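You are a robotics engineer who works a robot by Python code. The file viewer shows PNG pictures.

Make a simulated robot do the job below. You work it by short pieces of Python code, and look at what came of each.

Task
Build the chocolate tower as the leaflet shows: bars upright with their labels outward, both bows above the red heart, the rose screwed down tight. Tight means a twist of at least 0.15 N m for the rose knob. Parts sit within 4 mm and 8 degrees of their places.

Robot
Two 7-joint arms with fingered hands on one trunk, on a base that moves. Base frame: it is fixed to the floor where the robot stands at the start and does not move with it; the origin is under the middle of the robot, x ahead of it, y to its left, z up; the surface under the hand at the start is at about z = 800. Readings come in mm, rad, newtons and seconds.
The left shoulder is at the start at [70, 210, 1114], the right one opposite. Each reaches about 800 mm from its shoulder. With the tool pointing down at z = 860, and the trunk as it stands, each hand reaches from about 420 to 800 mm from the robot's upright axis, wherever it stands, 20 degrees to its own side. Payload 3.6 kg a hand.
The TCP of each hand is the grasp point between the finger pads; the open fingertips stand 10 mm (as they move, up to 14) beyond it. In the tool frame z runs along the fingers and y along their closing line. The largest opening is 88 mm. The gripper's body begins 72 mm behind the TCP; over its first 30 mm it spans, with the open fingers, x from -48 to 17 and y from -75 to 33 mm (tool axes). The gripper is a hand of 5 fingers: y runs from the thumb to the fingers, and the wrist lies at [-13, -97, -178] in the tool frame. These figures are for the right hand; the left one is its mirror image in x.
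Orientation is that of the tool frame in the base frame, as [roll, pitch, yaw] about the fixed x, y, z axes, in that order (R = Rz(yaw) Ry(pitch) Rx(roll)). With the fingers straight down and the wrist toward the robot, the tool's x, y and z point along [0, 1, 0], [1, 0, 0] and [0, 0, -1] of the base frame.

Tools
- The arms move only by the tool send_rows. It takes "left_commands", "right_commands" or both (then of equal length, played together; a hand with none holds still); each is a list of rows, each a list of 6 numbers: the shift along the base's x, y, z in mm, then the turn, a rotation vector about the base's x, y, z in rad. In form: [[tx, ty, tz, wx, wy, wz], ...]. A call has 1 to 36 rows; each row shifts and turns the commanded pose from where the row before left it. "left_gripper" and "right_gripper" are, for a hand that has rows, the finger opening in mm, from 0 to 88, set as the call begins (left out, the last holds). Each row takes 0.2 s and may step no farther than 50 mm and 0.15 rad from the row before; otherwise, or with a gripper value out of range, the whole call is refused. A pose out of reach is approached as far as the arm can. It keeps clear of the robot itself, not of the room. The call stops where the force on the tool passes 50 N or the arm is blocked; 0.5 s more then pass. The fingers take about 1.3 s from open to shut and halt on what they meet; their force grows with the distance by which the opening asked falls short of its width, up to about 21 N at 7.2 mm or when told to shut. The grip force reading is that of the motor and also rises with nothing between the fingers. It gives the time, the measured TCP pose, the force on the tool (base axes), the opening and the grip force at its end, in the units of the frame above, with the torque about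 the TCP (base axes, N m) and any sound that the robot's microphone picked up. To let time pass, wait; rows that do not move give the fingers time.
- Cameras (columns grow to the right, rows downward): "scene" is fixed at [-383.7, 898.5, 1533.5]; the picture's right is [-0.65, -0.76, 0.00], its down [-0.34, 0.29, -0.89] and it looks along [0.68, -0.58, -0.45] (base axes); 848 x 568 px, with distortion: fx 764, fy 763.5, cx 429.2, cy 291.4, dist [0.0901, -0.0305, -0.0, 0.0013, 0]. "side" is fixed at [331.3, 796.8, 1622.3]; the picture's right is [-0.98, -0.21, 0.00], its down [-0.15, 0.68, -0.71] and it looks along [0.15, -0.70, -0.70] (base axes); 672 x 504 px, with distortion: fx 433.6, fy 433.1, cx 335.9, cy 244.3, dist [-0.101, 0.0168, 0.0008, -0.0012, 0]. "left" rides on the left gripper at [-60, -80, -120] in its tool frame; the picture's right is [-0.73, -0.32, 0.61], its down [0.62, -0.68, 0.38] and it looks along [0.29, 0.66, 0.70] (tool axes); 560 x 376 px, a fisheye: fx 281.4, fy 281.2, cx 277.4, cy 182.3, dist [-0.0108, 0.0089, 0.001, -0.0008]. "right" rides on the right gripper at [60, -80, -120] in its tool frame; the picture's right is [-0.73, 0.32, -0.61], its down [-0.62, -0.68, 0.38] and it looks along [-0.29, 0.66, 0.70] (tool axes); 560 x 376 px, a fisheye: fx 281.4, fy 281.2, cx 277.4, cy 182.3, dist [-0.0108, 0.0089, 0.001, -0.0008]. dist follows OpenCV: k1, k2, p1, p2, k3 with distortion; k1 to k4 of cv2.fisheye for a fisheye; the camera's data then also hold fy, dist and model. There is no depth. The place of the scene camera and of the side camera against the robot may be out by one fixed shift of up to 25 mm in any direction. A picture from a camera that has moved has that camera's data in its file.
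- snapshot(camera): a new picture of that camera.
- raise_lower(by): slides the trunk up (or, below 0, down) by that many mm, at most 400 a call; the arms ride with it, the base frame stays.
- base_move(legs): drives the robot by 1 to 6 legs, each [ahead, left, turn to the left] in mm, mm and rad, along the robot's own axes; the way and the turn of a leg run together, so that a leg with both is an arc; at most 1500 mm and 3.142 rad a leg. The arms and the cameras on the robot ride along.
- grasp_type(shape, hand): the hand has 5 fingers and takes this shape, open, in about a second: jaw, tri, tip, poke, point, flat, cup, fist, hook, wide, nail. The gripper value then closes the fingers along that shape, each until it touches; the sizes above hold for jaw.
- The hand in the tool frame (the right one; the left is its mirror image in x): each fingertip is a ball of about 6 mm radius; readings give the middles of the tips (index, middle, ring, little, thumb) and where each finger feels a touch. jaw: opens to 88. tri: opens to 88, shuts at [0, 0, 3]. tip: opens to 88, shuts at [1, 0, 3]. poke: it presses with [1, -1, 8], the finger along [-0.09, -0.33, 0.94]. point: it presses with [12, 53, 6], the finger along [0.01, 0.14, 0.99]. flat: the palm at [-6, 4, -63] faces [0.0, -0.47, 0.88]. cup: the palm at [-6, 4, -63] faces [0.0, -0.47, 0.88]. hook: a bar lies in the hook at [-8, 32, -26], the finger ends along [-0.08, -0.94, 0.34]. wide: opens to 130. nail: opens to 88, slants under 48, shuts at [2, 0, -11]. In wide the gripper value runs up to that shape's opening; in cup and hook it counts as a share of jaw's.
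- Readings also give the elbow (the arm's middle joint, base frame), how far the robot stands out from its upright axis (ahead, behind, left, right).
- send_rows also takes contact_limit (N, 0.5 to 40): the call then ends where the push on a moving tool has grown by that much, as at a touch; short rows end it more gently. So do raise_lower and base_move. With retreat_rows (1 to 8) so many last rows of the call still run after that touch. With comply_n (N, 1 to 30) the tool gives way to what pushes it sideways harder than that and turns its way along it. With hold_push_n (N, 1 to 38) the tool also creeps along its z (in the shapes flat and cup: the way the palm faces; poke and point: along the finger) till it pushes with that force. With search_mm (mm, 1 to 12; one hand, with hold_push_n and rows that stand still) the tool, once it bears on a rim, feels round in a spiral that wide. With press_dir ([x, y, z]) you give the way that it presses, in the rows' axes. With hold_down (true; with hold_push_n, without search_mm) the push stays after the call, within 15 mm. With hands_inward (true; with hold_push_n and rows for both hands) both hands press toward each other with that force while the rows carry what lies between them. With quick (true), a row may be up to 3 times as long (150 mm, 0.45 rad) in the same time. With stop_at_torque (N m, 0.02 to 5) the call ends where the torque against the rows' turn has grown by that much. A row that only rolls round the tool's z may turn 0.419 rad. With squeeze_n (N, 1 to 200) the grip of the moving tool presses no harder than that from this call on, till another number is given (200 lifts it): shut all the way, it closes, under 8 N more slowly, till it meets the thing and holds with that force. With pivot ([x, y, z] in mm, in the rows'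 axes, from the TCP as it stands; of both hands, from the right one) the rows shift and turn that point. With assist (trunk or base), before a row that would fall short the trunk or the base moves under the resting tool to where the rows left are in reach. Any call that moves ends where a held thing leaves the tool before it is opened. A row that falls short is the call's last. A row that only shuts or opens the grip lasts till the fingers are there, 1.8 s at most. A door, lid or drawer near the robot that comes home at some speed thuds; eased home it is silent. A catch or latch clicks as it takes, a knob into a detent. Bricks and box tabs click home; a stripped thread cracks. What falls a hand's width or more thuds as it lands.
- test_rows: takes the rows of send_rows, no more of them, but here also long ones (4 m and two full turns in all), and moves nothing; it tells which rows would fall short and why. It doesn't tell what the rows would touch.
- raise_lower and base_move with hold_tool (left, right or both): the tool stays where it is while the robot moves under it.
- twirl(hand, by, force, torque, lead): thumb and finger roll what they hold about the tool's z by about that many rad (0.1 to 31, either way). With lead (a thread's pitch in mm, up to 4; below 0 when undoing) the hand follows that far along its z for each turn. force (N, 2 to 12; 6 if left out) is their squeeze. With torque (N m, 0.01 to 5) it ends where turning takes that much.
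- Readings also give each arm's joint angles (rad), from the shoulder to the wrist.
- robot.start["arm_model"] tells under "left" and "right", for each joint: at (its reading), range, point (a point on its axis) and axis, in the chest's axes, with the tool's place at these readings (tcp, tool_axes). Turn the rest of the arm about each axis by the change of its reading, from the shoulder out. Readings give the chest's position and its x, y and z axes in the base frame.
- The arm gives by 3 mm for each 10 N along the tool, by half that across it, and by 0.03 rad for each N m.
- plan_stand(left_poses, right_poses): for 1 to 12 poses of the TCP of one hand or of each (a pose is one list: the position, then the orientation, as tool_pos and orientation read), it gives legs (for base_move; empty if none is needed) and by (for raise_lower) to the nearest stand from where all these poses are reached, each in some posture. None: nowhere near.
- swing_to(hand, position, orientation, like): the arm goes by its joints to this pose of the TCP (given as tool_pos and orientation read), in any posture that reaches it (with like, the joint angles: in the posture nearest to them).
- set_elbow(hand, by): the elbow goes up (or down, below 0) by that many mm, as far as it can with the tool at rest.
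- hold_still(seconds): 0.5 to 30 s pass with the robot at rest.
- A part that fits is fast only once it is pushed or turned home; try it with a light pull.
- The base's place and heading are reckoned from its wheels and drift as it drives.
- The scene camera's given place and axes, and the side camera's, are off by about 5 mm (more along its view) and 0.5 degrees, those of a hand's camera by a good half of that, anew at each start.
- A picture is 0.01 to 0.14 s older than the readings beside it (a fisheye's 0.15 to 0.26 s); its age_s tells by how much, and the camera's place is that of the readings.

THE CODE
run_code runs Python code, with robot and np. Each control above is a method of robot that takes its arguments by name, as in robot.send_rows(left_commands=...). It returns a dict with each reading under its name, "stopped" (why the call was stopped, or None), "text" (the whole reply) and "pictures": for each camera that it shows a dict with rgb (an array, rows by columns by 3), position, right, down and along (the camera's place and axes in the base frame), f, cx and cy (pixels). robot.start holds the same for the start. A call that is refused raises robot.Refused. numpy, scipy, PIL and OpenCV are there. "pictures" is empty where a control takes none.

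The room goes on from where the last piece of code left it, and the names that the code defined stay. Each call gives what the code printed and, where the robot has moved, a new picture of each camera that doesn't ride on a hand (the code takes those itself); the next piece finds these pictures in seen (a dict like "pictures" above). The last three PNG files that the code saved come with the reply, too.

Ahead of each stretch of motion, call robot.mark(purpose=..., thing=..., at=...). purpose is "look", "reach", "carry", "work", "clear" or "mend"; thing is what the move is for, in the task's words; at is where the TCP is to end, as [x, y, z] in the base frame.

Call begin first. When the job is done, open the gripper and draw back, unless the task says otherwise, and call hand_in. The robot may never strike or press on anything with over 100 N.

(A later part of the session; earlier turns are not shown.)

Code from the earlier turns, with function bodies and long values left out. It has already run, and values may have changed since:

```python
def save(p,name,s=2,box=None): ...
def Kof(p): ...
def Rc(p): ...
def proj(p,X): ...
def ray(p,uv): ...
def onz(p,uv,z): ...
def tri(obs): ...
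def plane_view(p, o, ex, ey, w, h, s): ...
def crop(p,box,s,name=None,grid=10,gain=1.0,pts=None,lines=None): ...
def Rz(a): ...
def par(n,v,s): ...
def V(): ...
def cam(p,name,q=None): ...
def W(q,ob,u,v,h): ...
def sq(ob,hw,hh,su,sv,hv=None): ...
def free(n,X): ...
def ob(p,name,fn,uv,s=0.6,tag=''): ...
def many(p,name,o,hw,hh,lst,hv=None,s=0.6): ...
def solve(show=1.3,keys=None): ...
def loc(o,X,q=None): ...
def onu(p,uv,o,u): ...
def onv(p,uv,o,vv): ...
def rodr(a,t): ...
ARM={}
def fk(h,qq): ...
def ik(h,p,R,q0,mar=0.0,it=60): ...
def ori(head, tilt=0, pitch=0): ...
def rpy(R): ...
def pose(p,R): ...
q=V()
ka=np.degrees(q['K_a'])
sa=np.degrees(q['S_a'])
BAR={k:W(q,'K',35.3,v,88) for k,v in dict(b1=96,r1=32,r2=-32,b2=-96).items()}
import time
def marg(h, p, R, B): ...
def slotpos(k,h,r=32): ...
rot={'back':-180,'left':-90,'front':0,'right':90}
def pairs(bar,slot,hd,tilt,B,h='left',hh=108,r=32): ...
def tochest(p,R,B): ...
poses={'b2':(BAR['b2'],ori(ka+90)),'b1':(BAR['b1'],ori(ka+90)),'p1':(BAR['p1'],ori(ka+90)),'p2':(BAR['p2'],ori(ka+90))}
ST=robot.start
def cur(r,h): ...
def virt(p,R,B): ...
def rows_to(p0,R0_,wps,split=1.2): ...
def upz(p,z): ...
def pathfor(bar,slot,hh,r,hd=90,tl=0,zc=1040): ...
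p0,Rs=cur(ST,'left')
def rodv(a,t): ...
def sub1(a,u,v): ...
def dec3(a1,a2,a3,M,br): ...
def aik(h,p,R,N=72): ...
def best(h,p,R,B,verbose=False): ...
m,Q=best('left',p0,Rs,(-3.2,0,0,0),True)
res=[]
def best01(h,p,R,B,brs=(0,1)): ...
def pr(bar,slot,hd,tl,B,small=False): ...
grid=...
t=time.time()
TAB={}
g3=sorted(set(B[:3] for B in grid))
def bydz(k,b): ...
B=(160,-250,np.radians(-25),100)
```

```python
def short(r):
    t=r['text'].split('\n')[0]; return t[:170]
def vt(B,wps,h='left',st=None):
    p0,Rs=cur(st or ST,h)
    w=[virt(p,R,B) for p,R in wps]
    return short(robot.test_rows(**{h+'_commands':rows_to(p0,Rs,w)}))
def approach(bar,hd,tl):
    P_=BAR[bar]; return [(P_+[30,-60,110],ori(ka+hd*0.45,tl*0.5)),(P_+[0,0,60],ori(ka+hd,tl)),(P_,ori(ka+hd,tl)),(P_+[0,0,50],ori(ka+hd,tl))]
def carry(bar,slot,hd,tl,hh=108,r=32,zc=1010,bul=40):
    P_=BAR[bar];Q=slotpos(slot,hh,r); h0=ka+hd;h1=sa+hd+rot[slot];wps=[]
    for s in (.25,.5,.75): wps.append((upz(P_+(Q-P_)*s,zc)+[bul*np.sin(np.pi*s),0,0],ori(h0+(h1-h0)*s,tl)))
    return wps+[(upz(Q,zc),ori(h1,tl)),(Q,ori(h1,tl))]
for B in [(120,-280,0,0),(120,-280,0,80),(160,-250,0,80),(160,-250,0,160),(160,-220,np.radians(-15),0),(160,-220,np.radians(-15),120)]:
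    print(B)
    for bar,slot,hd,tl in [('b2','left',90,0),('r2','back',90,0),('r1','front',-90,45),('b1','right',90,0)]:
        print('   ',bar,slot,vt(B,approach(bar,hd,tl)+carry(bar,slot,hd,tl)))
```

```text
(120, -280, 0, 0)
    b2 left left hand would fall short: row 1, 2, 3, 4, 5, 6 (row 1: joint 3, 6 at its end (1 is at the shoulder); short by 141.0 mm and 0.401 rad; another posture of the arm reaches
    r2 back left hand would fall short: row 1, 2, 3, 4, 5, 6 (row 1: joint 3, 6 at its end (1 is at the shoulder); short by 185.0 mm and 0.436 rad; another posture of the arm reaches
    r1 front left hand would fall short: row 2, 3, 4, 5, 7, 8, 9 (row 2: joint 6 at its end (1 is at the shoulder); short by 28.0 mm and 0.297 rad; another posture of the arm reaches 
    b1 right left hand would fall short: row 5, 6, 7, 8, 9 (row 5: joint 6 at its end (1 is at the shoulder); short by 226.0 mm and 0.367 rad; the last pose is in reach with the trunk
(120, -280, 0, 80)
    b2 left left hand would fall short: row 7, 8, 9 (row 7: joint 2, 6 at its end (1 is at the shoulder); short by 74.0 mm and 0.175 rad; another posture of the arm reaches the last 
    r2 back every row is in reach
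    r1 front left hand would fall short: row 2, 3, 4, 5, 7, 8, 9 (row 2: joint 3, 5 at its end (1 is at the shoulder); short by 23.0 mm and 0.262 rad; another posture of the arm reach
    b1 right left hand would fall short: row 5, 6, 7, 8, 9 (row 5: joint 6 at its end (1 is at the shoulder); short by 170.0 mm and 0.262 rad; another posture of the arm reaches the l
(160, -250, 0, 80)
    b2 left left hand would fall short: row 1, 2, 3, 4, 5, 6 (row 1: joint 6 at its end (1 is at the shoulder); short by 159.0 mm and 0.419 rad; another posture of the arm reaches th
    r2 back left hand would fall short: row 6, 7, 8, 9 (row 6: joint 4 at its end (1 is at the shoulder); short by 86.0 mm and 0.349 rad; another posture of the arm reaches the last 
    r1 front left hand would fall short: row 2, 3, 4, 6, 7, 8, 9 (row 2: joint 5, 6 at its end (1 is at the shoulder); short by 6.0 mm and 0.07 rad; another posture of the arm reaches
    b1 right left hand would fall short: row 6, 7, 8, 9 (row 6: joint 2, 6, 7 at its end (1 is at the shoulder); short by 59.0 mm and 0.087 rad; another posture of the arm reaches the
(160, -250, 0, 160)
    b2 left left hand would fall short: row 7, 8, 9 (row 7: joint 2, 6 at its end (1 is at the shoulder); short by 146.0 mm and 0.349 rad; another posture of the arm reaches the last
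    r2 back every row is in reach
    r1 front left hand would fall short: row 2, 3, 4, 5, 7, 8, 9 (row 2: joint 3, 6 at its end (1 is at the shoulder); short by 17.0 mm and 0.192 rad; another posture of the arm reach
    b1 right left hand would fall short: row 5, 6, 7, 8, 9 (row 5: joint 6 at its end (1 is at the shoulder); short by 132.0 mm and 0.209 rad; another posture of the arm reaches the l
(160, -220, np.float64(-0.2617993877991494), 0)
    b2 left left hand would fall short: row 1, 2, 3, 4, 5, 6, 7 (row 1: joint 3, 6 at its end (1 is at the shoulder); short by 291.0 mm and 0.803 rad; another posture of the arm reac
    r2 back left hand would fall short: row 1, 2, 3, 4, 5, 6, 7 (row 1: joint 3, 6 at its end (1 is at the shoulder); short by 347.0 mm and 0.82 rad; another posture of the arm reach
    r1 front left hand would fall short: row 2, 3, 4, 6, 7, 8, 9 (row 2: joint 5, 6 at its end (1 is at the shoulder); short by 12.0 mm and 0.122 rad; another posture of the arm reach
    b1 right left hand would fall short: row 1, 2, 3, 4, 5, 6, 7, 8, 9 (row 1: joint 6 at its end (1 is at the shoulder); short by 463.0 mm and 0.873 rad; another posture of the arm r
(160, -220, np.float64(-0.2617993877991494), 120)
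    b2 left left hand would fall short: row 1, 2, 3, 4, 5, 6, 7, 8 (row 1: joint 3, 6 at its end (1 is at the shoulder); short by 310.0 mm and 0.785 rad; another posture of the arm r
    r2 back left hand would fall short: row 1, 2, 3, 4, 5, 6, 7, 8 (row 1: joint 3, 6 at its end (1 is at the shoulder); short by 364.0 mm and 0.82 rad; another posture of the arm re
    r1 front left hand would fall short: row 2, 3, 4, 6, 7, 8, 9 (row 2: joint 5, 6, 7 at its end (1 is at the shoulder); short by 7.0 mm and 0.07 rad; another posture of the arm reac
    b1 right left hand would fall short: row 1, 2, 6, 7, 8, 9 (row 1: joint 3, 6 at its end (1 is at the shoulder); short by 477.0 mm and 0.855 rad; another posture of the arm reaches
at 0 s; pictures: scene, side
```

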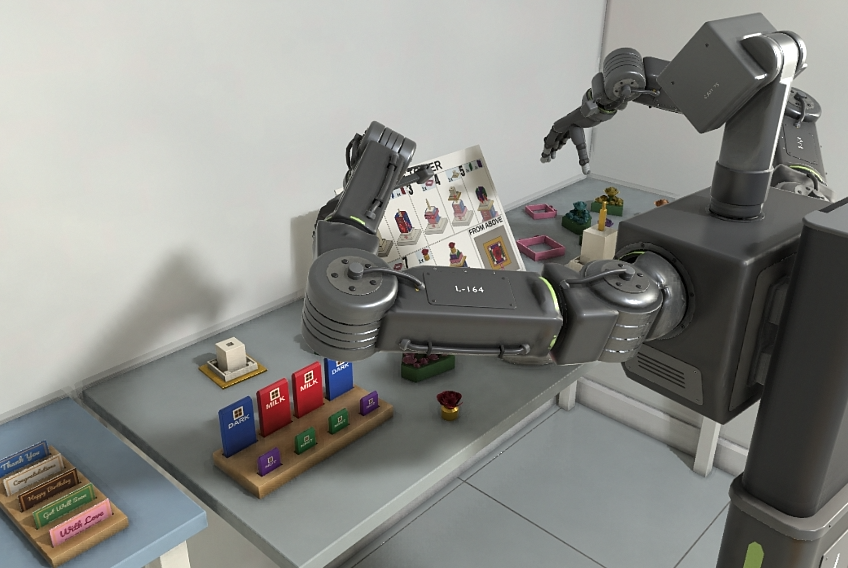

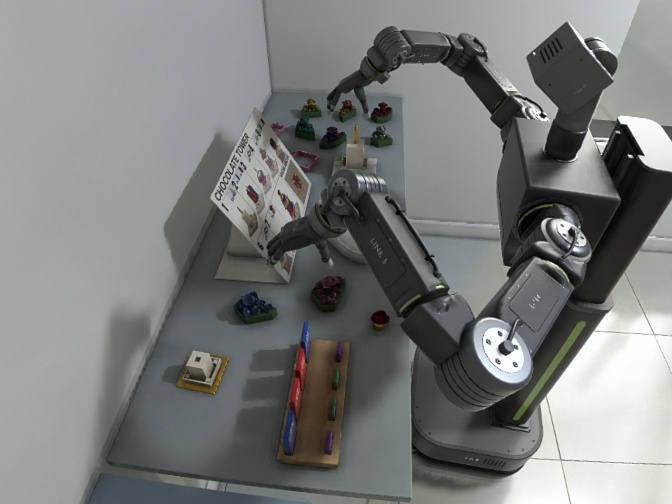

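```python
def fam(h,p,R,B=(0,0,0,0),q3max=0.6):
    r=aik(h,*tochest(p,R,B),N=72)
    if r is None: return -1
    Q,m,E,sw=r; mm=m.min(-1)-5*(E[:,2]+1114.6+B[3]<980)[None]-5*(Q[...,2]>q3max)
    return mm[:2].max()
hs=list(range(-210,181,15))
print(' '*22,''.join(f'{h:5d}' for h in hs))
for dz in (0,120,240):
  for x,y in [(300,600),(450,600),(300,400),(450,400),(600,400),(350,200),(480,200),(600,200),(350,0),(480,0),(600,0),(350,-150),(480,-150)]:
    print(f'dz{dz:4d} x{x:4d} y{y:5d}   ',''.join((f'{m*100:5.0f}' if m>0 else '    .') for m in [fam('left',np.array([x,y,910.]),ori(hd),(0,0,0,dz)) for hd in hs]))
```

```text
-210 -195 -180 -165 -150 -135 -120 -105  -90  -75  -60  -45  -30  -15    0   15   30   45   60   75   90  105  120  135  150  165  180
dz   0 x 300 y  600        .    .    .    .    .    .    .    .    .    .    .    .    .    .    .    .    .    .    .    .    .    .    .    .    .    .    .
dz   0 x 450 y  600        .    .    .    .    .    .    .    .    .    .    .   14   28   41   39   34   27   20   14    1    .    .    .    .    .    .    .
dz   0 x 300 y  400        .    .    .    .    .    .    .    .    .    .    .    .    .    .    .    .    .    .    .    .    .    .    .    .    .    .    .
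dz   0 x 450 y  400        .    .    .    .    .    .    .    .   10   22   34   42   43   37   37   23   11    3    .    .    .    .    .    .    .    .    .
dz   0 x 600 y  400        .    .    .    .    .    .    .    .    .    3   29   46   58   65   61   49   37   28   19    9    3    .    .    .    .    .    .
dz   0 x 350 y  200        1    3    5   10   14   20   28   32   23   14    5    .    .    .    .    .    .    .    .    7    4    3    2    3    1    3    5
dz   0 x 480 y  200        .    .    .    .    .    9   20   32   44   54   54   44   35   29   26   23   16   12    8    6    2    .    .    .    .    .    .
dz   0 x 600 y  200        .    .    .    .    .    .    .    6   28   45   60   64   64   60   49   38   26   21   13    5    .    .    .    .    .    .    .
dz   0 x 350 y    0        9   13   20   29   39   52   47   37   27   18   10    6    4    6   10   18   24   20   13   11    9    7    7    7    9   13   20
dz   0 x 480 y    0        .    .    .    .    9   26   42   54   65   67   59   51   47   41   36   29   26   22   16    8    1    .    .    .    .    .    .
dz   0 x 600 y    0        .    .    .    .    .    .    .   23   46   61   69   68   62   53   41   35   24   18    6    .    .    .    .    .    .    .    .
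dz   0 x 350 y -150        .    .    4   18   32   43   51   56   58   52   47   40   29   19   10    2    .    .    .    .    .    .    .    .    .    .    4
dz   0 x 480 y -150        .    .    .    .    .   16   34   45   51   54   53   49   40   31   22   11    1    .    .    .    .    .    .    .    .    .    .
dz 120 x 300 y  600        .    .    .    .    .    .    .    .    .    2    6    .    .    .    .    .    .    .    .    .    .    .    .    .    .    .    .
dz 120 x 450 y  600        .    .    .    .    .    .    .    .    .    .    .   27   53   72   88   94   84   67   48   30   19   12    9    1    .    .    .
dz 120 x 300 y  400        .    .    .    .    .    .    2    8   15    1    .    .    .    .    .    .    4    2    .    .    .    .    .    .    .    .    .
dz 120 x 450 y  400        .    .    .    .    .    .    6   18   28   44   58   76   71   61   53   47   38   22   11    5    2    .    .    .    .    .    .
dz 120 x 600 y  400        .    .    .    .    .    .    .    .    .    .   38   61   78   82   78   69   55   42   31   21   13    6    .    .    .    .    .
dz 120 x 350 y  200       11   10   17   21   27   34   42   44   36   28   19   11    4    .    .    .    .    .    .    2    4    5    5    7   11   10   17
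dz 120 x 480 y  200        .    .    .    3   10   20   34   44   58   69   66   56   48   42   39   26   15   10    8    8    4    4    1    .    .    .    .
dz 120 x 600 y  200        .    .    .    .    .    .    .   12   37   57   70   81   79   70   57   43   34   26   18   12    5    .    .    .    .    .    .
dz 120 x 350 y    0       16   20   27   37   44   55   59   49   39   31   24   20   18   17   17   18   13   10    8    8    9    9   10   13   16   20   27
dz 120 x 480 y    0        .    .    .    4   18   33   48   63   71   77   70   63   52   40   28   24   21   17   11    9    3    .    .    .    .    .    .
dz 120 x 600 y    0        .    .    .    .    .    .    .   25   53   69   75   75   69   56   47   35   26   20   11    .    .    .    .    .    .    .    .
dz 120 x 350 y -150        .    .    6   18   31   42   50   55   57   55   49   37   23   12    4    .    .    .    .    .    .    .    .    .    .    .    6
dz 120 x 480 y -150        .    .    .    .    .   14   31   41   48   52   52   48   40   29   18    8    .    .    .    .    .    .    .    .    .    .    .
dz 240 x 300 y  600       16   13    8    3    .    .    .    .    .    3   24   46   69   54   54   49   52   56   48   55   41   31   23   22   16   13    8
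dz 240 x 450 y  600        .    .    .    .    .    .    .    .    .    .    .    .    .   69   92  107  109   90   71   57   43   35   27    .    .    .    .
dz 240 x 300 y  400       12   14   17   20   24   28   34   45   59   75   78   45   46   48   46   40   36   29   21   12    4    4    7    9   12   14   17
dz 240 x 450 y  400        8    3    0    .    .    2   11   23   39   55   74   96   98   88   80   75   55   39   25   20   15   14   11   10    8    3    0
dz 240 x 600 y  400        .    .    .    .    .    .    .    .    .    .    .    .   70   90   99   88   73   58   47   37   28    .    .    .    .    .    .
dz 240 x 350 y  200       16   20   22   31   36   45   58   68   65   57   49   42   37   33   31   31   23   15    7    .    3    6    9   12   16   20   22
dz 240 x 480 y  200        3    1    2    7   15   26   38   54   66   81   91   84   76   70   51   34   24   16   12   12   10    8    7    4    3    1    2
dz 240 x 600 y  200        .    .    .    .    .    .    .    .    .   57   78   91   95   86   71   55   44   35   28   21   13    .    .    .    .    .    .
dz 240 x 350 y    0       14   20   27   36   47   58   66   73   68   60   54   50   30   28   24   17    8    6    6    6    6    8   10   12   14   20   27
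dz 240 x 480 y    0        .    .    .    .   12   33   51   67   76   83   84   76   61   44   31   23   17   13   12    5    1    .    .    .    .    .    .
dz 240 x 600 y    0        .    .    .    .    .    .    .    .    .   49   60   64   64   61   52   42   30   18    .    .    .    .    .    .    .    .    .
dz 240 x 350 y -150        .    .    .   11   24   35   44   51   55   57   53   42   28   16    8    .    .    .    .    .    .    .    .    .    .    .    .
dz 240 x 480 y -150        .    .    .    .    .    .    .   25   36   42   44   43   39   32   21   10    .    .    .    .    .    .    .    .    .    .    .
at 0 s; pictures: none, as the robot has not moved
```

```python
def prf(bar,slot,hd,tl,B,B2=None,small=False):
    hh,r_,up=(160,23,35) if small else (108,32,50)
    B2=B2 or B
    a=min(fam('left',BAR[bar],ori(ka+hd,tl),B),fam('left',BAR[bar]+[0,0,60],ori(ka+hd,tl),B))
    b=min(fam('left',slotpos(slot,hh+up,r_),ori(sa+hd+rot[slot],tl),B2),fam('left',slotpos(slot,hh,r_),ori(sa+hd+rot[slot],tl),B2))
    return round(float(a),2),round(float(b),2)
out=[]
for x in (60,100,140,180):
  for y in (-300,-250,-200,-150,-100):
    for a in (0,-10):
      for dz in (160,200,240,280):
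        B=(x,y,np.radians(a),dz);B2=(x,y,np.radians(-45),dz)
        v=[]
        for args in [('b1','right',90,0,B,B2),('b2','left',90,-35,B),('r2','back',90,-35,B),('r1','front',-90,45,B)]:
            v.append(prf(*args))
            if min(v[-1])<0:break
        out.append((np.min(v),(x,y,a,dz),v))
out.sort(key=lambda t:-t[0])
for o_ in out[:12]:print(o_)
```

```text
(np.float64(0.15), (140, -150, -10, 240), [(0.23, 0.45), (0.31, 0.31), (0.38, 0.21), (0.15, 0.33)])
(np.float64(0.13), (180, -150, 0, 200), [(0.13, 0.48), (0.23, 0.22), (0.28, 0.14), (0.22, 0.22)])
(np.float64(0.1), (140, -200, 0, 160), [(0.22, 0.41), (0.1, 0.14), (0.26, 0.31), (0.1, 0.19)])
(np.float64(0.04), (100, -200, 0, 160), [(0.3, 0.34), (0.12, 0.24), (0.28, 0.09), (0.04, 0.24)])
(np.float64(0.0), (180, -200, 0, 200), [(0.27, 0.49), (0.26, 0.28), (0.37, 0.35), (0.0, 0.31)])
(np.float64(-0.03), (140, -100, 0, 160), [(-0.03, 0.35)])
(np.float64(-0.04), (60, -100, -10, 160), [(-0.04, 0.14)])
(np.float64(-0.09), (180, -250, -10, 240), [(0.42, 0.52), (0.11, 0.39), (-0.09, 0.67)])
(np.float64(-0.19), (180, -100, 0, 160), [(-0.19, 0.42)])
(np.float64(-1.0), (60, -300, 0, 160), [(-1.0, 0.27)])
(np.float64(-1.0), (60, -300, 0, 200), [(-1.0, 0.3)])
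(np.float64(-1.0), (60, -300, 0, 240), [(-1.0, 0.35)])
at 0 s; pictures: none, as the robot has not moved
```

```python
def bz(bar,slot,hd,tl,b,turn=None,small=False):
    rs=[]
    for dz in (120,160,200,240,280):
        B=(*b,dz);B2=(b[0],b[1],np.radians(turn),dz) if turn else None
        v=prf(bar,slot,hd,tl,B,B2,small);rs.append((min(v),dz))
    return max(rs)
out=[];t=time.time()
for x in (120,150,180):
  for y in (-210,-180,-150,-120):
    for a in (0,-10,-20):
        b=(x,y,np.radians(a))
        v=[bz('b2','left',90,-35,b),bz('r2','back',90,-35,b),bz('r1','front',-90,45,b),bz('b1','right',90,0,b,-45)]
        out.append((min(x_[0] for x_ in v),(x,y,a),v))
out.sort(key=lambda t:-t[0])
for o_ in out[:8]:
    b=(o_[1][0],o_[1][1],np.radians(o_[1][2]))
    print(o_,'\n     small',[bz('g2','left',90,-35,b,None,1),bz('p1','back',90,-35,b,None,1),bz('p2','front',-90,35,b,None,1),bz('g1','right',90,0,b,-45,1)],
     'tier',max((round(float(fam('left',W(q,'T',0,0,40),ori(2,0),(*b,dz))),2),dz) for dz in (0,60,120,180)))
print(time.time()-t)
```

```text
(0.21, (150, -120, -10), [(0.35, 280), (0.23, 200), (0.21, 280), (0.26, 280)]) 
     small [(0.27, 280), (0.16, 280), (0.28, 280), (0.27, 280)] tier (1.08, 120)
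(0.21, (180, -120, -10), [(0.33, 280), (0.22, 240), (0.21, 280), (0.21, 280)]) 
     small [(0.26, 280), (0.27, 280), (0.26, 280), (0.18, 280)] tier (1.12, 180)
(0.2, (150, -180, 0), [(0.42, 280), (0.22, 160), (0.2, 160), (0.49, 280)]) 
     small [(0.33, 280), (0.23, 240), (0.33, 280), (0.48, 280)] tier (0.83, 60)
(0.19, (180, -150, 0), [(0.36, 280), (0.19, 160), (0.25, 240), (0.48, 280)]) 
     small [(0.29, 280), (0.18, 240), (0.27, 280), (0.39, 280)] tier (1.01, 120)
(0.16, (180, -180, 0), [(0.41, 280), (0.27, 200), (0.16, 200), (0.51, 280)]) 
     small [(0.34, 280), (0.31, 240), (0.32, 280), (0.47, 280)] tier (0.92, 120)
(0.15, (150, -150, -10), [(0.38, 280), (0.27, 240), (0.15, 240), (0.33, 280)]) 
     small [(0.31, 280), (0.33, 280), (0.31, 280), (0.29, 280)] tier (0.97, 120)
(0.13, (120, -150, -10), [(0.4, 280), (0.26, 200), (0.13, 240), (0.39, 280)]) 
     small [(0.32, 280), (0.18, 280), (0.33, 280), (0.41, 280)] tier (0.9, 60)
(0.13, (180, -150, -10), [(0.38, 280), (0.23, 280), (0.13, 240), (0.28, 280)]) 
     small [(0.26, 280), (0.4, 280), (0.3, 280), (0.23, 280)] tier (1.02, 120)
12.340035676956177
at 0 s; pictures: none, as the robot has not moved
```

```python
def cyc(bar,slot,hd,tl,small=False):
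    hh,r_=(160,23) if small else (108,32)
    P_=BAR[bar];Q=slotpos(slot,hh,r_);h0=ka+hd;h1=sa+hd+rot[slot]
    if hd>0: ap=[(np.array([560,280,1130.]),ori(25,tl*.5))]
    else: ap=[(np.array([560,280,1130.]),ori(-30,tl*.5))]
    ap+=[(P_+[0,0,70],ori(h0,tl)),(P_,ori(h0,tl)),(P_+[0,0,90],ori(h0,tl))]
    if slot=='right': return ap
    hm={'left':[55,15,6],'back':[45,-20,-70],'front':[-84,-84,-84]}[slot]
    for pp,hh_ in zip([(560,230,1000),(570,0,1000),(550,-220,1000)],hm): ap.append((np.array(pp,float),ori(hh_,tl)))
    return ap+[(Q+[0,0,60],ori(h1,tl)),(Q,ori(h1,tl))]
for B in [(165,-170,0,200),(165,-170,0,240),(165,-170,0,270),(160,-140,np.radians(-6),260)]:
    print(B)
    for bar,slot,hd,tl in [('b2','left',90,-35),('r2','back',90,-35),('r1','front',-90,45),('b1','right',90,0)]:
        print('   ',bar,slot,vt(B,cyc(bar,slot,hd,tl)))
```

```text
(165, -170, 0, 200)
    b2 left left hand would fall short: row 2, 3, 4 (row 2: joint 3, 7 at its end (1 is at the shoulder); short by 5.0 mm and 0.035 rad; another posture of the arm reaches the last p
    r2 back left hand would fall short: row 3 (row 3: joint 3, 7 at its end (1 is at the shoulder); short by 48.0 mm and 0.0 rad; another posture of the arm reaches the last pose; wi
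    r1 front left hand would fall short: row 3 (row 3: joint 3, 6 at its end (1 is at the shoulder); short by 24.0 mm and 0.0 rad; another posture of the arm reaches the last pose; wi
    b1 right every row is in reach
(165, -170, 0, 240)
    b2 left left hand would fall short: row 2, 3, 4, 5 (row 2: joint 3, 7 at its end (1 is at the shoulder); short by 25.0 mm and 0.175 rad; another posture of the arm reaches the la
    r2 back left hand would fall short: row 2, 3, 4, 9 (row 2: joint 3, 7 at its end (1 is at the shoulder); short by 13.0 mm and 0.087 rad; the last pose is in reach with the trunk 
    r1 front left hand would fall short: row 3, 4, 5, 6, 7, 8, 9 (row 3: joint 3, 6 at its end (1 is at the shoulder); short by 59.0 mm and 0.017 rad; another posture of the arm reach
    b1 right every row is in reach
(165, -170, 0, 270)
    b2 left left hand would fall short: row 2, 3, 4, 5 (row 2: joint 3, 7 at its end (1 is at the shoulder); short by 41.0 mm and 0.279 rad; another posture of the arm reaches the la
    r2 back left hand would fall short: row 2, 3, 4, 5, 9 (row 2: joint 3, 7 at its end (1 is at the shoulder); short by 35.0 mm and 0.209 rad; the last pose is in reach with the tru
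    r1 front left hand would fall short: row 2, 3, 4, 5, 6, 7, 8, 9 (row 2: joint 3, 6 at its end (1 is at the shoulder); short by 8.0 mm and 0.035 rad; another posture of the arm rea
    b1 right every row is in reach
(160, -140, np.float64(-0.10471975511965978), 260)
    b2 left left hand would fall short: row 2, 3, 4, 5 (row 2: joint 3, 7 at its end (1 is at the shoulder); short by 40.0 mm and 0.279 rad; another posture of the arm reaches the la
    r2 back left hand would fall short: row 2, 3, 4, 5, 9 (row 2: joint 3, 7 at its end (1 is at the shoulder); short by 31.0 mm and 0.192 rad; the last pose is in reach with the tru
    r1 front left hand would fall short: row 3, 6, 7, 8, 9 (row 3: joint 3, 6, 7 at its end (1 is at the shoulder); short by 11.0 mm and 0.0 rad; another posture of the arm reaches th
    b1 right every row is in reach
at 0 s; pictures: scene, side
```

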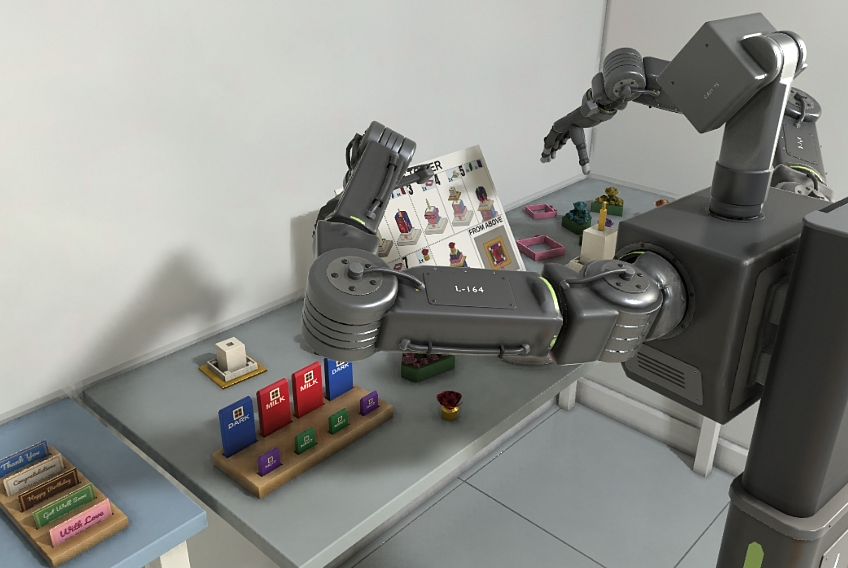

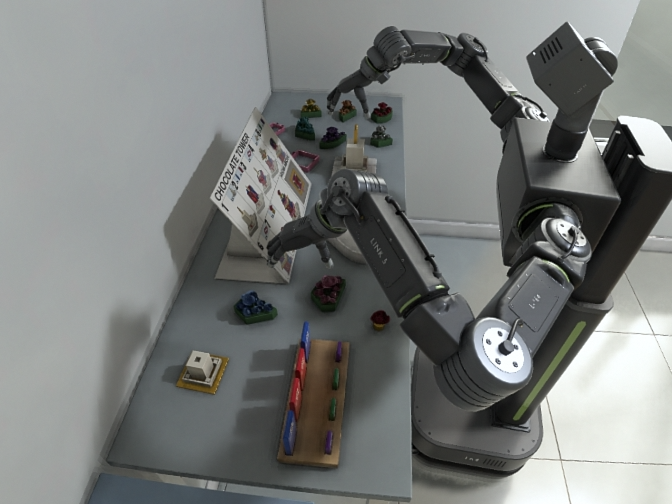

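```python
def show(nm,p,R,B,h='left',q3max=0.6):
    r=aik(h,*tochest(p,R,B),N=72)
    if r is None: print(nm,'unreach');return
    Q,m,E,sw=r; mm=m.min(-1)-5*(E[:,2]+1114.6+B[3]<980)[None]-5*(Q[...,2]>q3max)
    s=f'{nm:12s}'
    for b in(0,1):
        ok=mm[b]>0.03;j=mm[b].argmax()
        s+=f' | b{b} m{mm[b,j]:.2f} sw{np.degrees(sw[ok]).round().astype(int)[[0,-1]] if ok.any() else ""} {Q[b,j].round(1)}' if mm[b,j]>-.3 else ' | none'
    print(s)
for B in [(165,-170,0,220),(150,-130,0,220)]:
  print(B)
  for bar,slot,hd,tl in [('b2','left',90,-35),('r2','back',90,-35),('r2','back',90,-15),('r1','front',-90,45),('b1','right',90,0)]:
    B2=(B[0],B[1],np.radians(-45),B[3]) if slot=='right' else B
    show(bar+str(tl),BAR[bar],ori(ka+hd,tl),B);show(slot,slotpos(slot,108),ori(sa+hd+rot[slot],tl),B2)
```

```text
(165, -170, 0, 220)
b2-35        | b0 m0.47 sw[-165  -40] [-0.4  0.1  0.5  2.  -0.3 -0.9  1.7] | b1 m0.04 sw[-155 -125] [-0.5  0.3  0.4  2.   2.8  1.  -1.2]
left         | b0 m0.39 sw[-180  175] [ 0.1 -0.  -1.1  1.7 -0.4 -1.   1.5] | b1 m0.22 sw[-180  175] [-0.1 -0.2 -0.9  1.7  2.6  0.9 -1.9]
r2-35        | b0 m0.54 sw[-145  -35] [-0.4  0.2  0.6  1.8 -0.1 -0.9  1.6] | b1 m-0.11 sw [-0.6  0.6  0.3  1.8  3.   0.9 -1. ]
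back         | b0 m0.12 sw[-160  -70] [ 1.  -0.3 -1.6  0.6  2.  -1.  -0.8] | b1 m0.12 sw[-160  -60] [ 1.  -0.3 -1.6  0.6 -1.1  1.   2.4]
r2-15        | b0 m0.27 sw[-155  -45] [-0.1  1.4 -0.7  1.8  0.4 -1.1  2.7] | b1 m0.14 sw[-70 -45] [ 1.   1.5 -2.   1.8 -2.7  1.1 -0.3]
back         | b0 m0.30 sw[-180  -55] [ 1.  -0.1 -1.6  1.1  1.5 -0.8 -0.4] | b1 m0.27 sw[-180  -45] [ 0.8 -0.1 -1.3  1.1 -1.9  0.9  2.7]
r145         | b0 m0.14 sw[-30   5] [ 0.4  1.3 -1.7  0.7 -2.6 -1.3  2.8] | b1 m0.18 sw[-100    5] [-0.1  1.2 -0.7  0.7 -0.   1.2 -0.2]
front        | b0 m0.33 sw[-180  175] [ 0.4 -0.1 -1.6  1.6 -0.4 -1.1  0.1] | b1 m0.24 sw[-180  175] [-0.  -0.2 -1.2  1.6  2.6  0.9  2.7]
b10          | b0 m0.52 sw[-145  -40] [ 0.8  1.4 -1.7  1.3  0.8 -0.9  2.1] | b1 m0.52 sw[-105  -40] [ 0.8  1.4 -1.7  1.3 -2.3  0.9 -1. ]
right        | b0 m0.51 sw[-110  -45] [ 1.3  0.5 -2.1  1.4  2.2 -0.9 -1.7] | b1 m0.51 sw[-110  -45] [ 1.3  0.5 -2.1  1.4 -0.9  0.9  1.4]
(150, -130, 0, 220)
b2-35        | b0 m0.41 sw[-180  -85] [-0.4  0.1  0.4  2.  -0.4 -1.   1.8] | b1 m0.16 sw[-180 -115] [-0.4  0.1  0.4  2.   2.7  1.  -1.4]
left         | b0 m0.33 sw[-180  175] [ 0.3 -0.1 -1.3  1.5 -0.4 -1.1  1.8] | b1 m0.21 sw[-180  175] [ 0.  -0.2 -1.   1.5  2.6  0.9 -1.7]
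r2-35        | b0 m0.49 sw[-155  -40] [-0.4  0.1  0.6  1.9 -0.3 -0.9  1.6] | b1 m-0.01 sw [-0.5  0.3  0.4  1.9  2.9  1.  -1.3]
back unreach
r2-15        | b0 m0.17 sw[-165  -50] [ 0.6  1.4 -1.5  1.9  0.4 -1.2  2.8] | b1 m0.18 sw[-165  -45] [ 1.3  1.4 -2.3  1.9 -2.7  1.2 -0.2]
back         | b0 m0.10 sw[-150  -75] [ 1.  -0.3 -1.5  0.8  1.6 -0.8 -0.5] | b1 m0.10 sw[-150  -75] [ 1.  -0.3 -1.5  0.8 -1.6  0.8  2.6]
r145         | b0 m0.29 sw[-120  -10] [ 0.7  1.4 -2.   1.  -2.6 -1.1  2.7] | b1 m0.39 sw[-120  -10] [-0.3  1.3 -0.5  1.  -0.   1.  -0.2]
front        | b0 m0.19 sw[-180  175] [ 0.4 -0.2 -1.6  1.4 -0.4 -1.   0.1] | b1 m0.13 sw[-180  175] [ 0.1 -0.3 -1.2  1.4  2.6  0.8  2.8]
b10          | b0 m0.44 sw[-150  -45] [ 1.1  1.4 -2.   1.4  0.8 -1.   2.3] | b1 m0.44 sw[-105  -45] [ 1.1  1.4 -2.   1.4 -2.3  1.  -0.9]
right        | b0 m0.44 sw[-110  -50] [ 1.4  0.3 -2.1  1.2  2.4 -1.  -1.9] | b1 m0.45 sw[-110  -40] [ 1.4  0.3 -2.1  1.2 -0.7  1.   1.3]
at 0 s; pictures: none, as the robot has not moved
```

```python
out=[];t=time.time()
for x in (100,130,160,190):
  for y in (-280,-250,-220,-190,-160):
    for dz in (80,120,160,200,240):
        B=(x,y,0,dz);B2=(x,y,np.radians(-40),dz)
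        v=[prf('b2','left',90,-35,B),prf('r2','front',-90,45,B),prf('r1','back',90,-10,B),prf('b1','right',90,0,B,B2)]
        out.append((np.min(v),(x,y,dz),v))
out.sort(key=lambda t:-t[0])
for o_ in out[:8]:print(o_)
def vt2(B,wps,h='left',st=None):
    s=vt(B,wps,h,st); return s.replace('left hand would fall short: ','').replace('(1 is at the shoulder)','')[:90]
for o_ in out[:5]:
    B=(o_[1][0],o_[1][1],0,o_[1][2]);print(B)
    for bar,slot,hd,tl in [('b2','left',90,-35),('r2','front',-90,45),('r1','back',90,-10),('b1','right',90,0)]:
        print('   ',bar,slot,vt2(B,cyc(bar,slot,hd,tl)))
```

```text
(np.float64(0.33), (160, -190, 240), [(0.37, 0.35), (0.38, 0.35), (0.33, 0.37), (0.47, 0.46)])
(np.float64(0.31), (130, -190, 240), [(0.37, 0.35), (0.37, 0.36), (0.44, 0.31), (0.47, 0.43)])
(np.float64(0.27), (190, -190, 240), [(0.4, 0.36), (0.32, 0.36), (0.27, 0.4), (0.37, 0.49)])
(np.float64(0.26), (160, -160, 240), [(0.37, 0.32), (0.38, 0.29), (0.29, 0.26), (0.41, 0.43)])
(np.float64(0.25), (160, -220, 200), [(0.25, 0.29), (0.29, 0.34), (0.26, 0.5), (0.44, 0.46)])
(np.float64(0.24), (100, -190, 240), [(0.36, 0.37), (0.35, 0.38), (0.43, 0.24), (0.47, 0.37)])
(np.float64(0.23), (100, -220, 200), [(0.23, 0.29), (0.27, 0.35), (0.39, 0.41), (0.44, 0.35)])
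(np.float64(0.23), (130, -220, 200), [(0.23, 0.29), (0.29, 0.33), (0.35, 0.46), (0.44, 0.42)])
(160, -190, 0, 240)
    b2 left row 2, 3, 4, 5 (row 2: joint 3, 7 at its end ; short by 21.0 mm and 0.14 rad; another post
    r2 front row 6, 7, 8, 9 (row 6: joint 2, 3 at its end ; short by 227.0 mm and 0.0 rad; another post
    r1 back every row is in reach
    b1 right every row is in reach
(130, -190, 0, 240)
    b2 left row 2 (row 2: joint 7 at its end ; short by 24.0 mm and 0.157 rad; another posture of the 
    r2 front row 3, 5, 6, 7, 8, 9 (row 3: joint 1, 3, 6 at its end ; short by 17.0 mm and 0.0 rad; anot
    r1 back every row is in reach
    b1 right every row is in reach
(190, -190, 0, 240)
    b2 left row 2, 3, 4 (row 2: joint 3, 7 at its end ; short by 20.0 mm and 0.14 rad; another posture
    r2 front row 6, 7, 8, 9 (row 6: joint 2, 3 at its end ; short by 201.0 mm and 0.0 rad; another post
    r1 back every row is in reach
    b1 right every row is in reach
(160, -160, 0, 240)
    b2 left row 2, 3, 4, 5 (row 2: joint 3, 7 at its end ; short by 28.0 mm and 0.192 rad; another pos
    r2 front row 5, 6, 7, 8, 9 (row 5: joint 2, 3 at its end ; short by 22.0 mm and 0.0 rad; another po
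    r1 back every row is in reach
    b1 right every row is in reach
(160, -220, 0, 200)
    b2 left row 3, 4 (row 3: joint 3, 7 at its end ; short by 55.0 mm and 0.0 rad; another posture of 
    r2 front every row is in reach
    r1 back every row is in reach
    b1 right every row is in reach
at 0 s; pictures: scene, side
```

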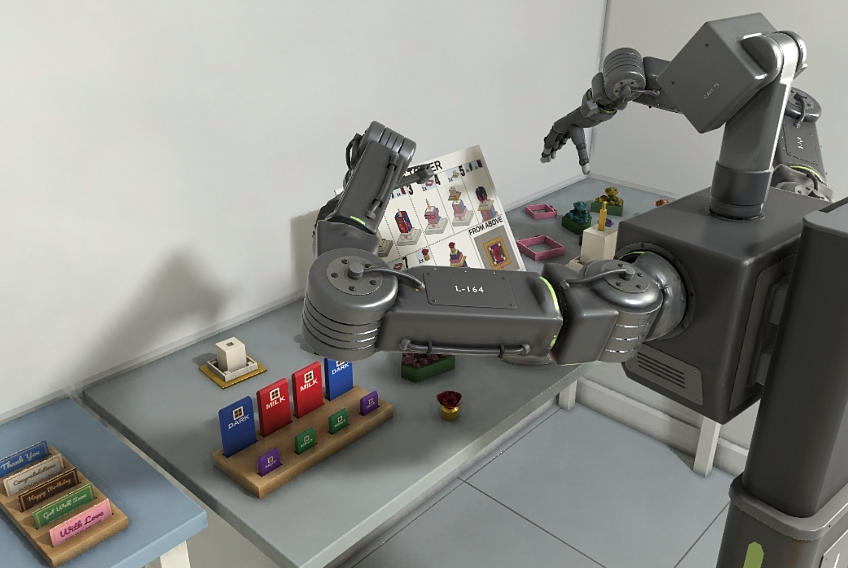

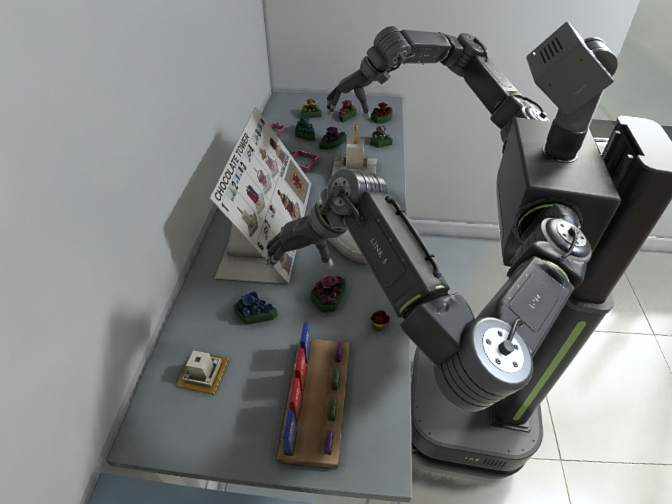

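```python
LOG=[]
def brief(r,hs=('left','right')):
    global ST
    if 'left_tool_pos' in r: ST=r
    print('stopped:',r['stopped'],'| t',r.get('clock'),'base',r.get('robot x, y, heading'),'chest',r.get('chest position'))
    for h in hs: print(' ',h,r[h+'_tool_pos'],r[h+'_orientation'],'F',r[h+'_wrist_force'],'M',r[h+'_moment'],'w',r[h+'_gripper_width'],'gf',r[h+'_gripper_force'],'q',r[h+'_joint angles'])
    known=('clock','left_','right_','trunk travel','robot x','stands out','chest ')
    for l in r['text'].split('\n'):
        if not l.startswith(known) or 'touch' in l or 'mean' in l: print('   >',l)
robot.mark(purpose='reach',thing='the first blue bar',at=[497,312,891])
brief(robot.raise_lower(by=225))
r=robot.base_move(legs=[[135,-195,0]]);brief(r)
r=robot.grasp_type(shape='tip',hand='left');brief(r);print(r['left_fingertips'])
SN={}
def snap(tag,cams=('left','right')):
    for c in cams:
        p=robot.snapshot(camera=c)['pictures'][c]; p=dict(p);p['name']=c;p['st']={k:v for k,v in ST.items() if k not in('pictures','text','arm_model')};SN[tag+c[0] if c!='side' else tag+'d']=p
snap('1')
save(SN['1l'],'a.png',2.5);save(SN['1r'],'b.png',2.5)
```

```text
stopped: None | t 3.3 base [-3.5, 1.7, 0.003] chest [3.5, 0.4, 1338.0]
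  left [503.9, 267.0, 1282.8] [-3.139, -0.001, 1.571] F [-0.7, -0.4, -1.1] M [-0.02, 0.04, 0.01] w 87.8 gf 0.0 q [1.85, 1.171, -1.48, 2.037, 1.332, -1.415, 0.878]
  right [514.8, -239.5, 1317.1] [-3.139, 0.0, 1.572] F [-1.0, -0.1, 0.2] M [0.0, 0.01, 0.0] w 87.6 gf 0.1 q [2.046, 1.054, -1.625, 1.958, -1.728, 1.415, -2.225]
stopped: None | t 5.9 base [139.1, -199.4, 0.001] chest [139.9, -198.5, 1337.5]
  left [639.4, 69.6, 1285.0] [-3.14, 0.002, 1.573] F [0.1, -0.8, -0.4] M [0.0, 0.03, 0.02] w 87.8 gf 0.1 q [1.854, 1.171, -1.478, 2.037, 1.333, -1.417, 0.878]
  right [652.7, -435.6, 1319.0] [-3.139, 0.0, 1.576] F [0.2, -0.7, 0.2] M [-0.02, 0.01, -0.02] w 87.6 gf 0.1 q [2.047, 1.054, -1.623, 1.957, -1.726, 1.417, -2.225]
stopped: None | t 6.8 base [139.1, -199.3, 0.001] chest [140.6, -199.7, 1337.9]
  left [640.0, 69.7, 1285.0] [-3.14, 0.0, 1.573] F [0.0, -0.1, 0.2] M [0.03, 0.0, 0.0] w 88.3 gf 0.0 q [1.854, 1.171, -1.478, 2.037, 1.333, -1.417, 0.876]
  right [654.3, -435.7, 1318.7] [-3.139, 0.0, 1.576] F [-0.4, 0.4, -0.4] M [0.01, 0.04, 0.0] w 87.6 gf 0.0 q [2.047, 1.054, -1.623, 1.957, -1.726, 1.417, -2.225]
[[-0.8, 48.6, 1.6], [7.0, -3.1, -38.7], [20.8, -6.0, -42.7], [30.4, -8.2, -46.1], [0.1, -50.6, 1.0]]
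at 7 s; pictures: scene, side, a.png, b.png
```

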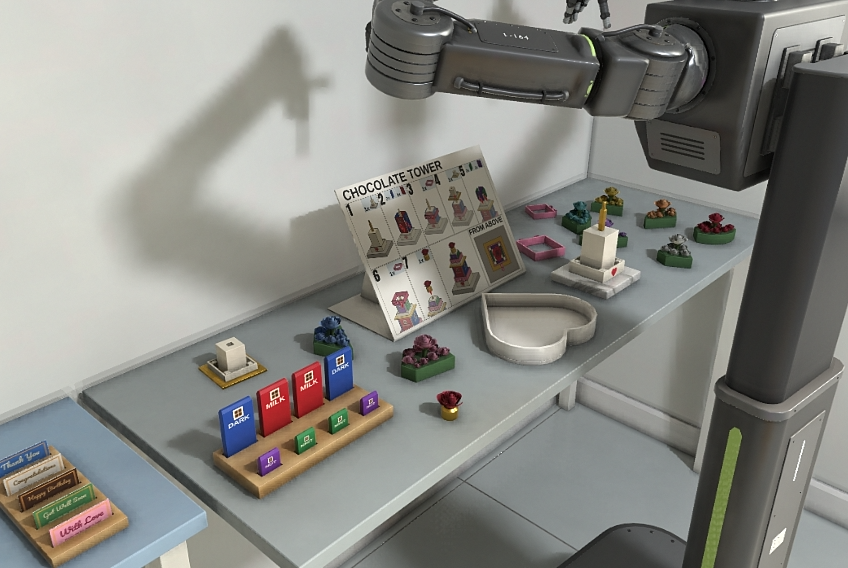

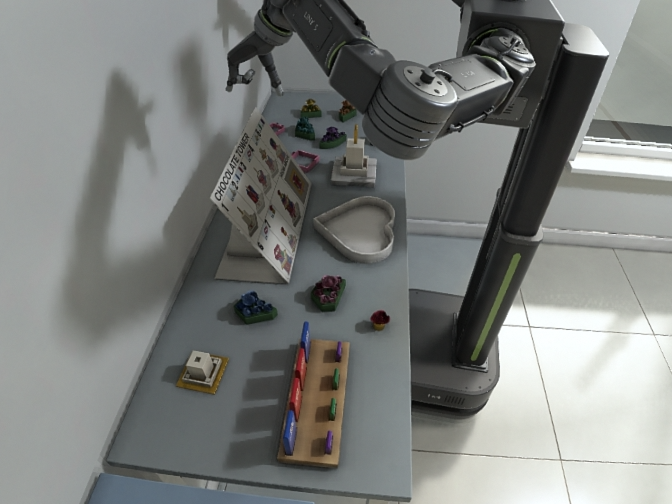

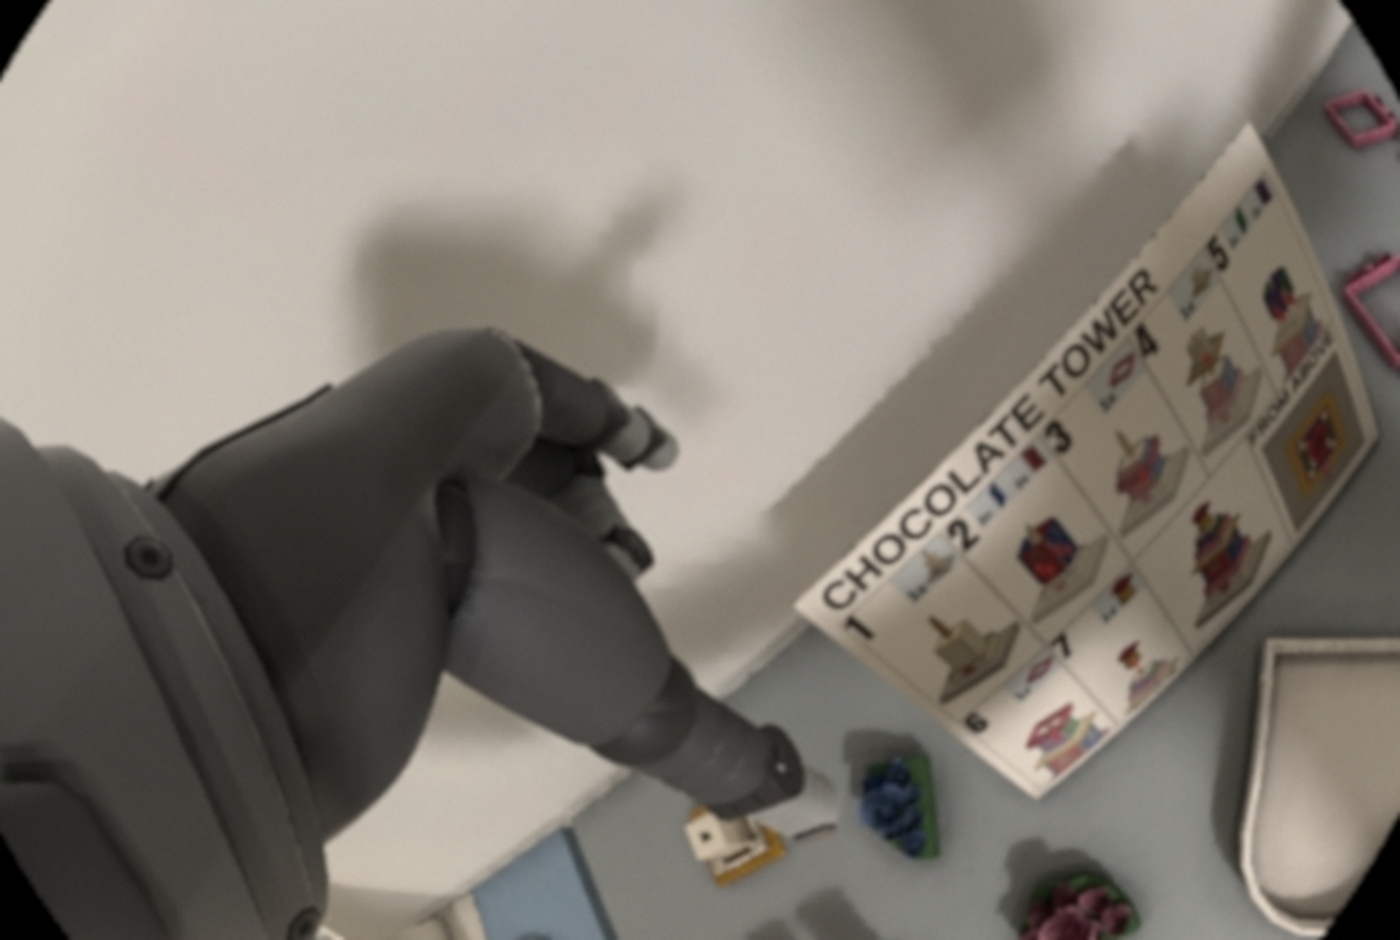

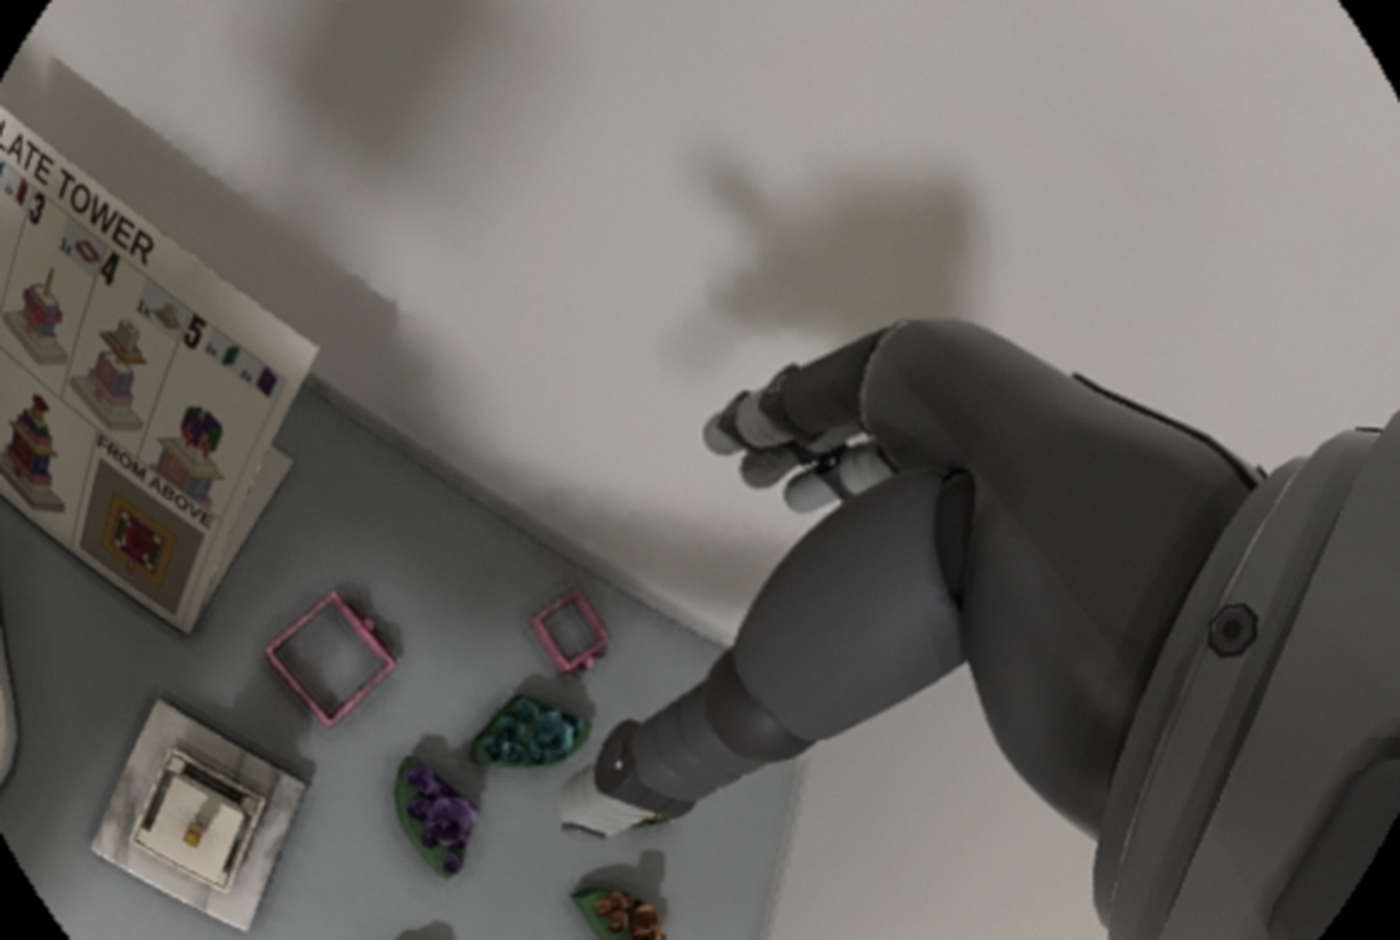

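```python
S1,D1=dict(seen['scene']),dict(seen['side'])
crop(S1,(540,190,650,305),11,'a.png',10,1.0)
crop(D1,(322,118,388,195),16,'b.png',10,1.2)
crop(SN['1r'],(30,225,170,376),9,'c.png',10,1.5)
```

```text
at 7 s; pictures: a.png, b.png, c.png
```

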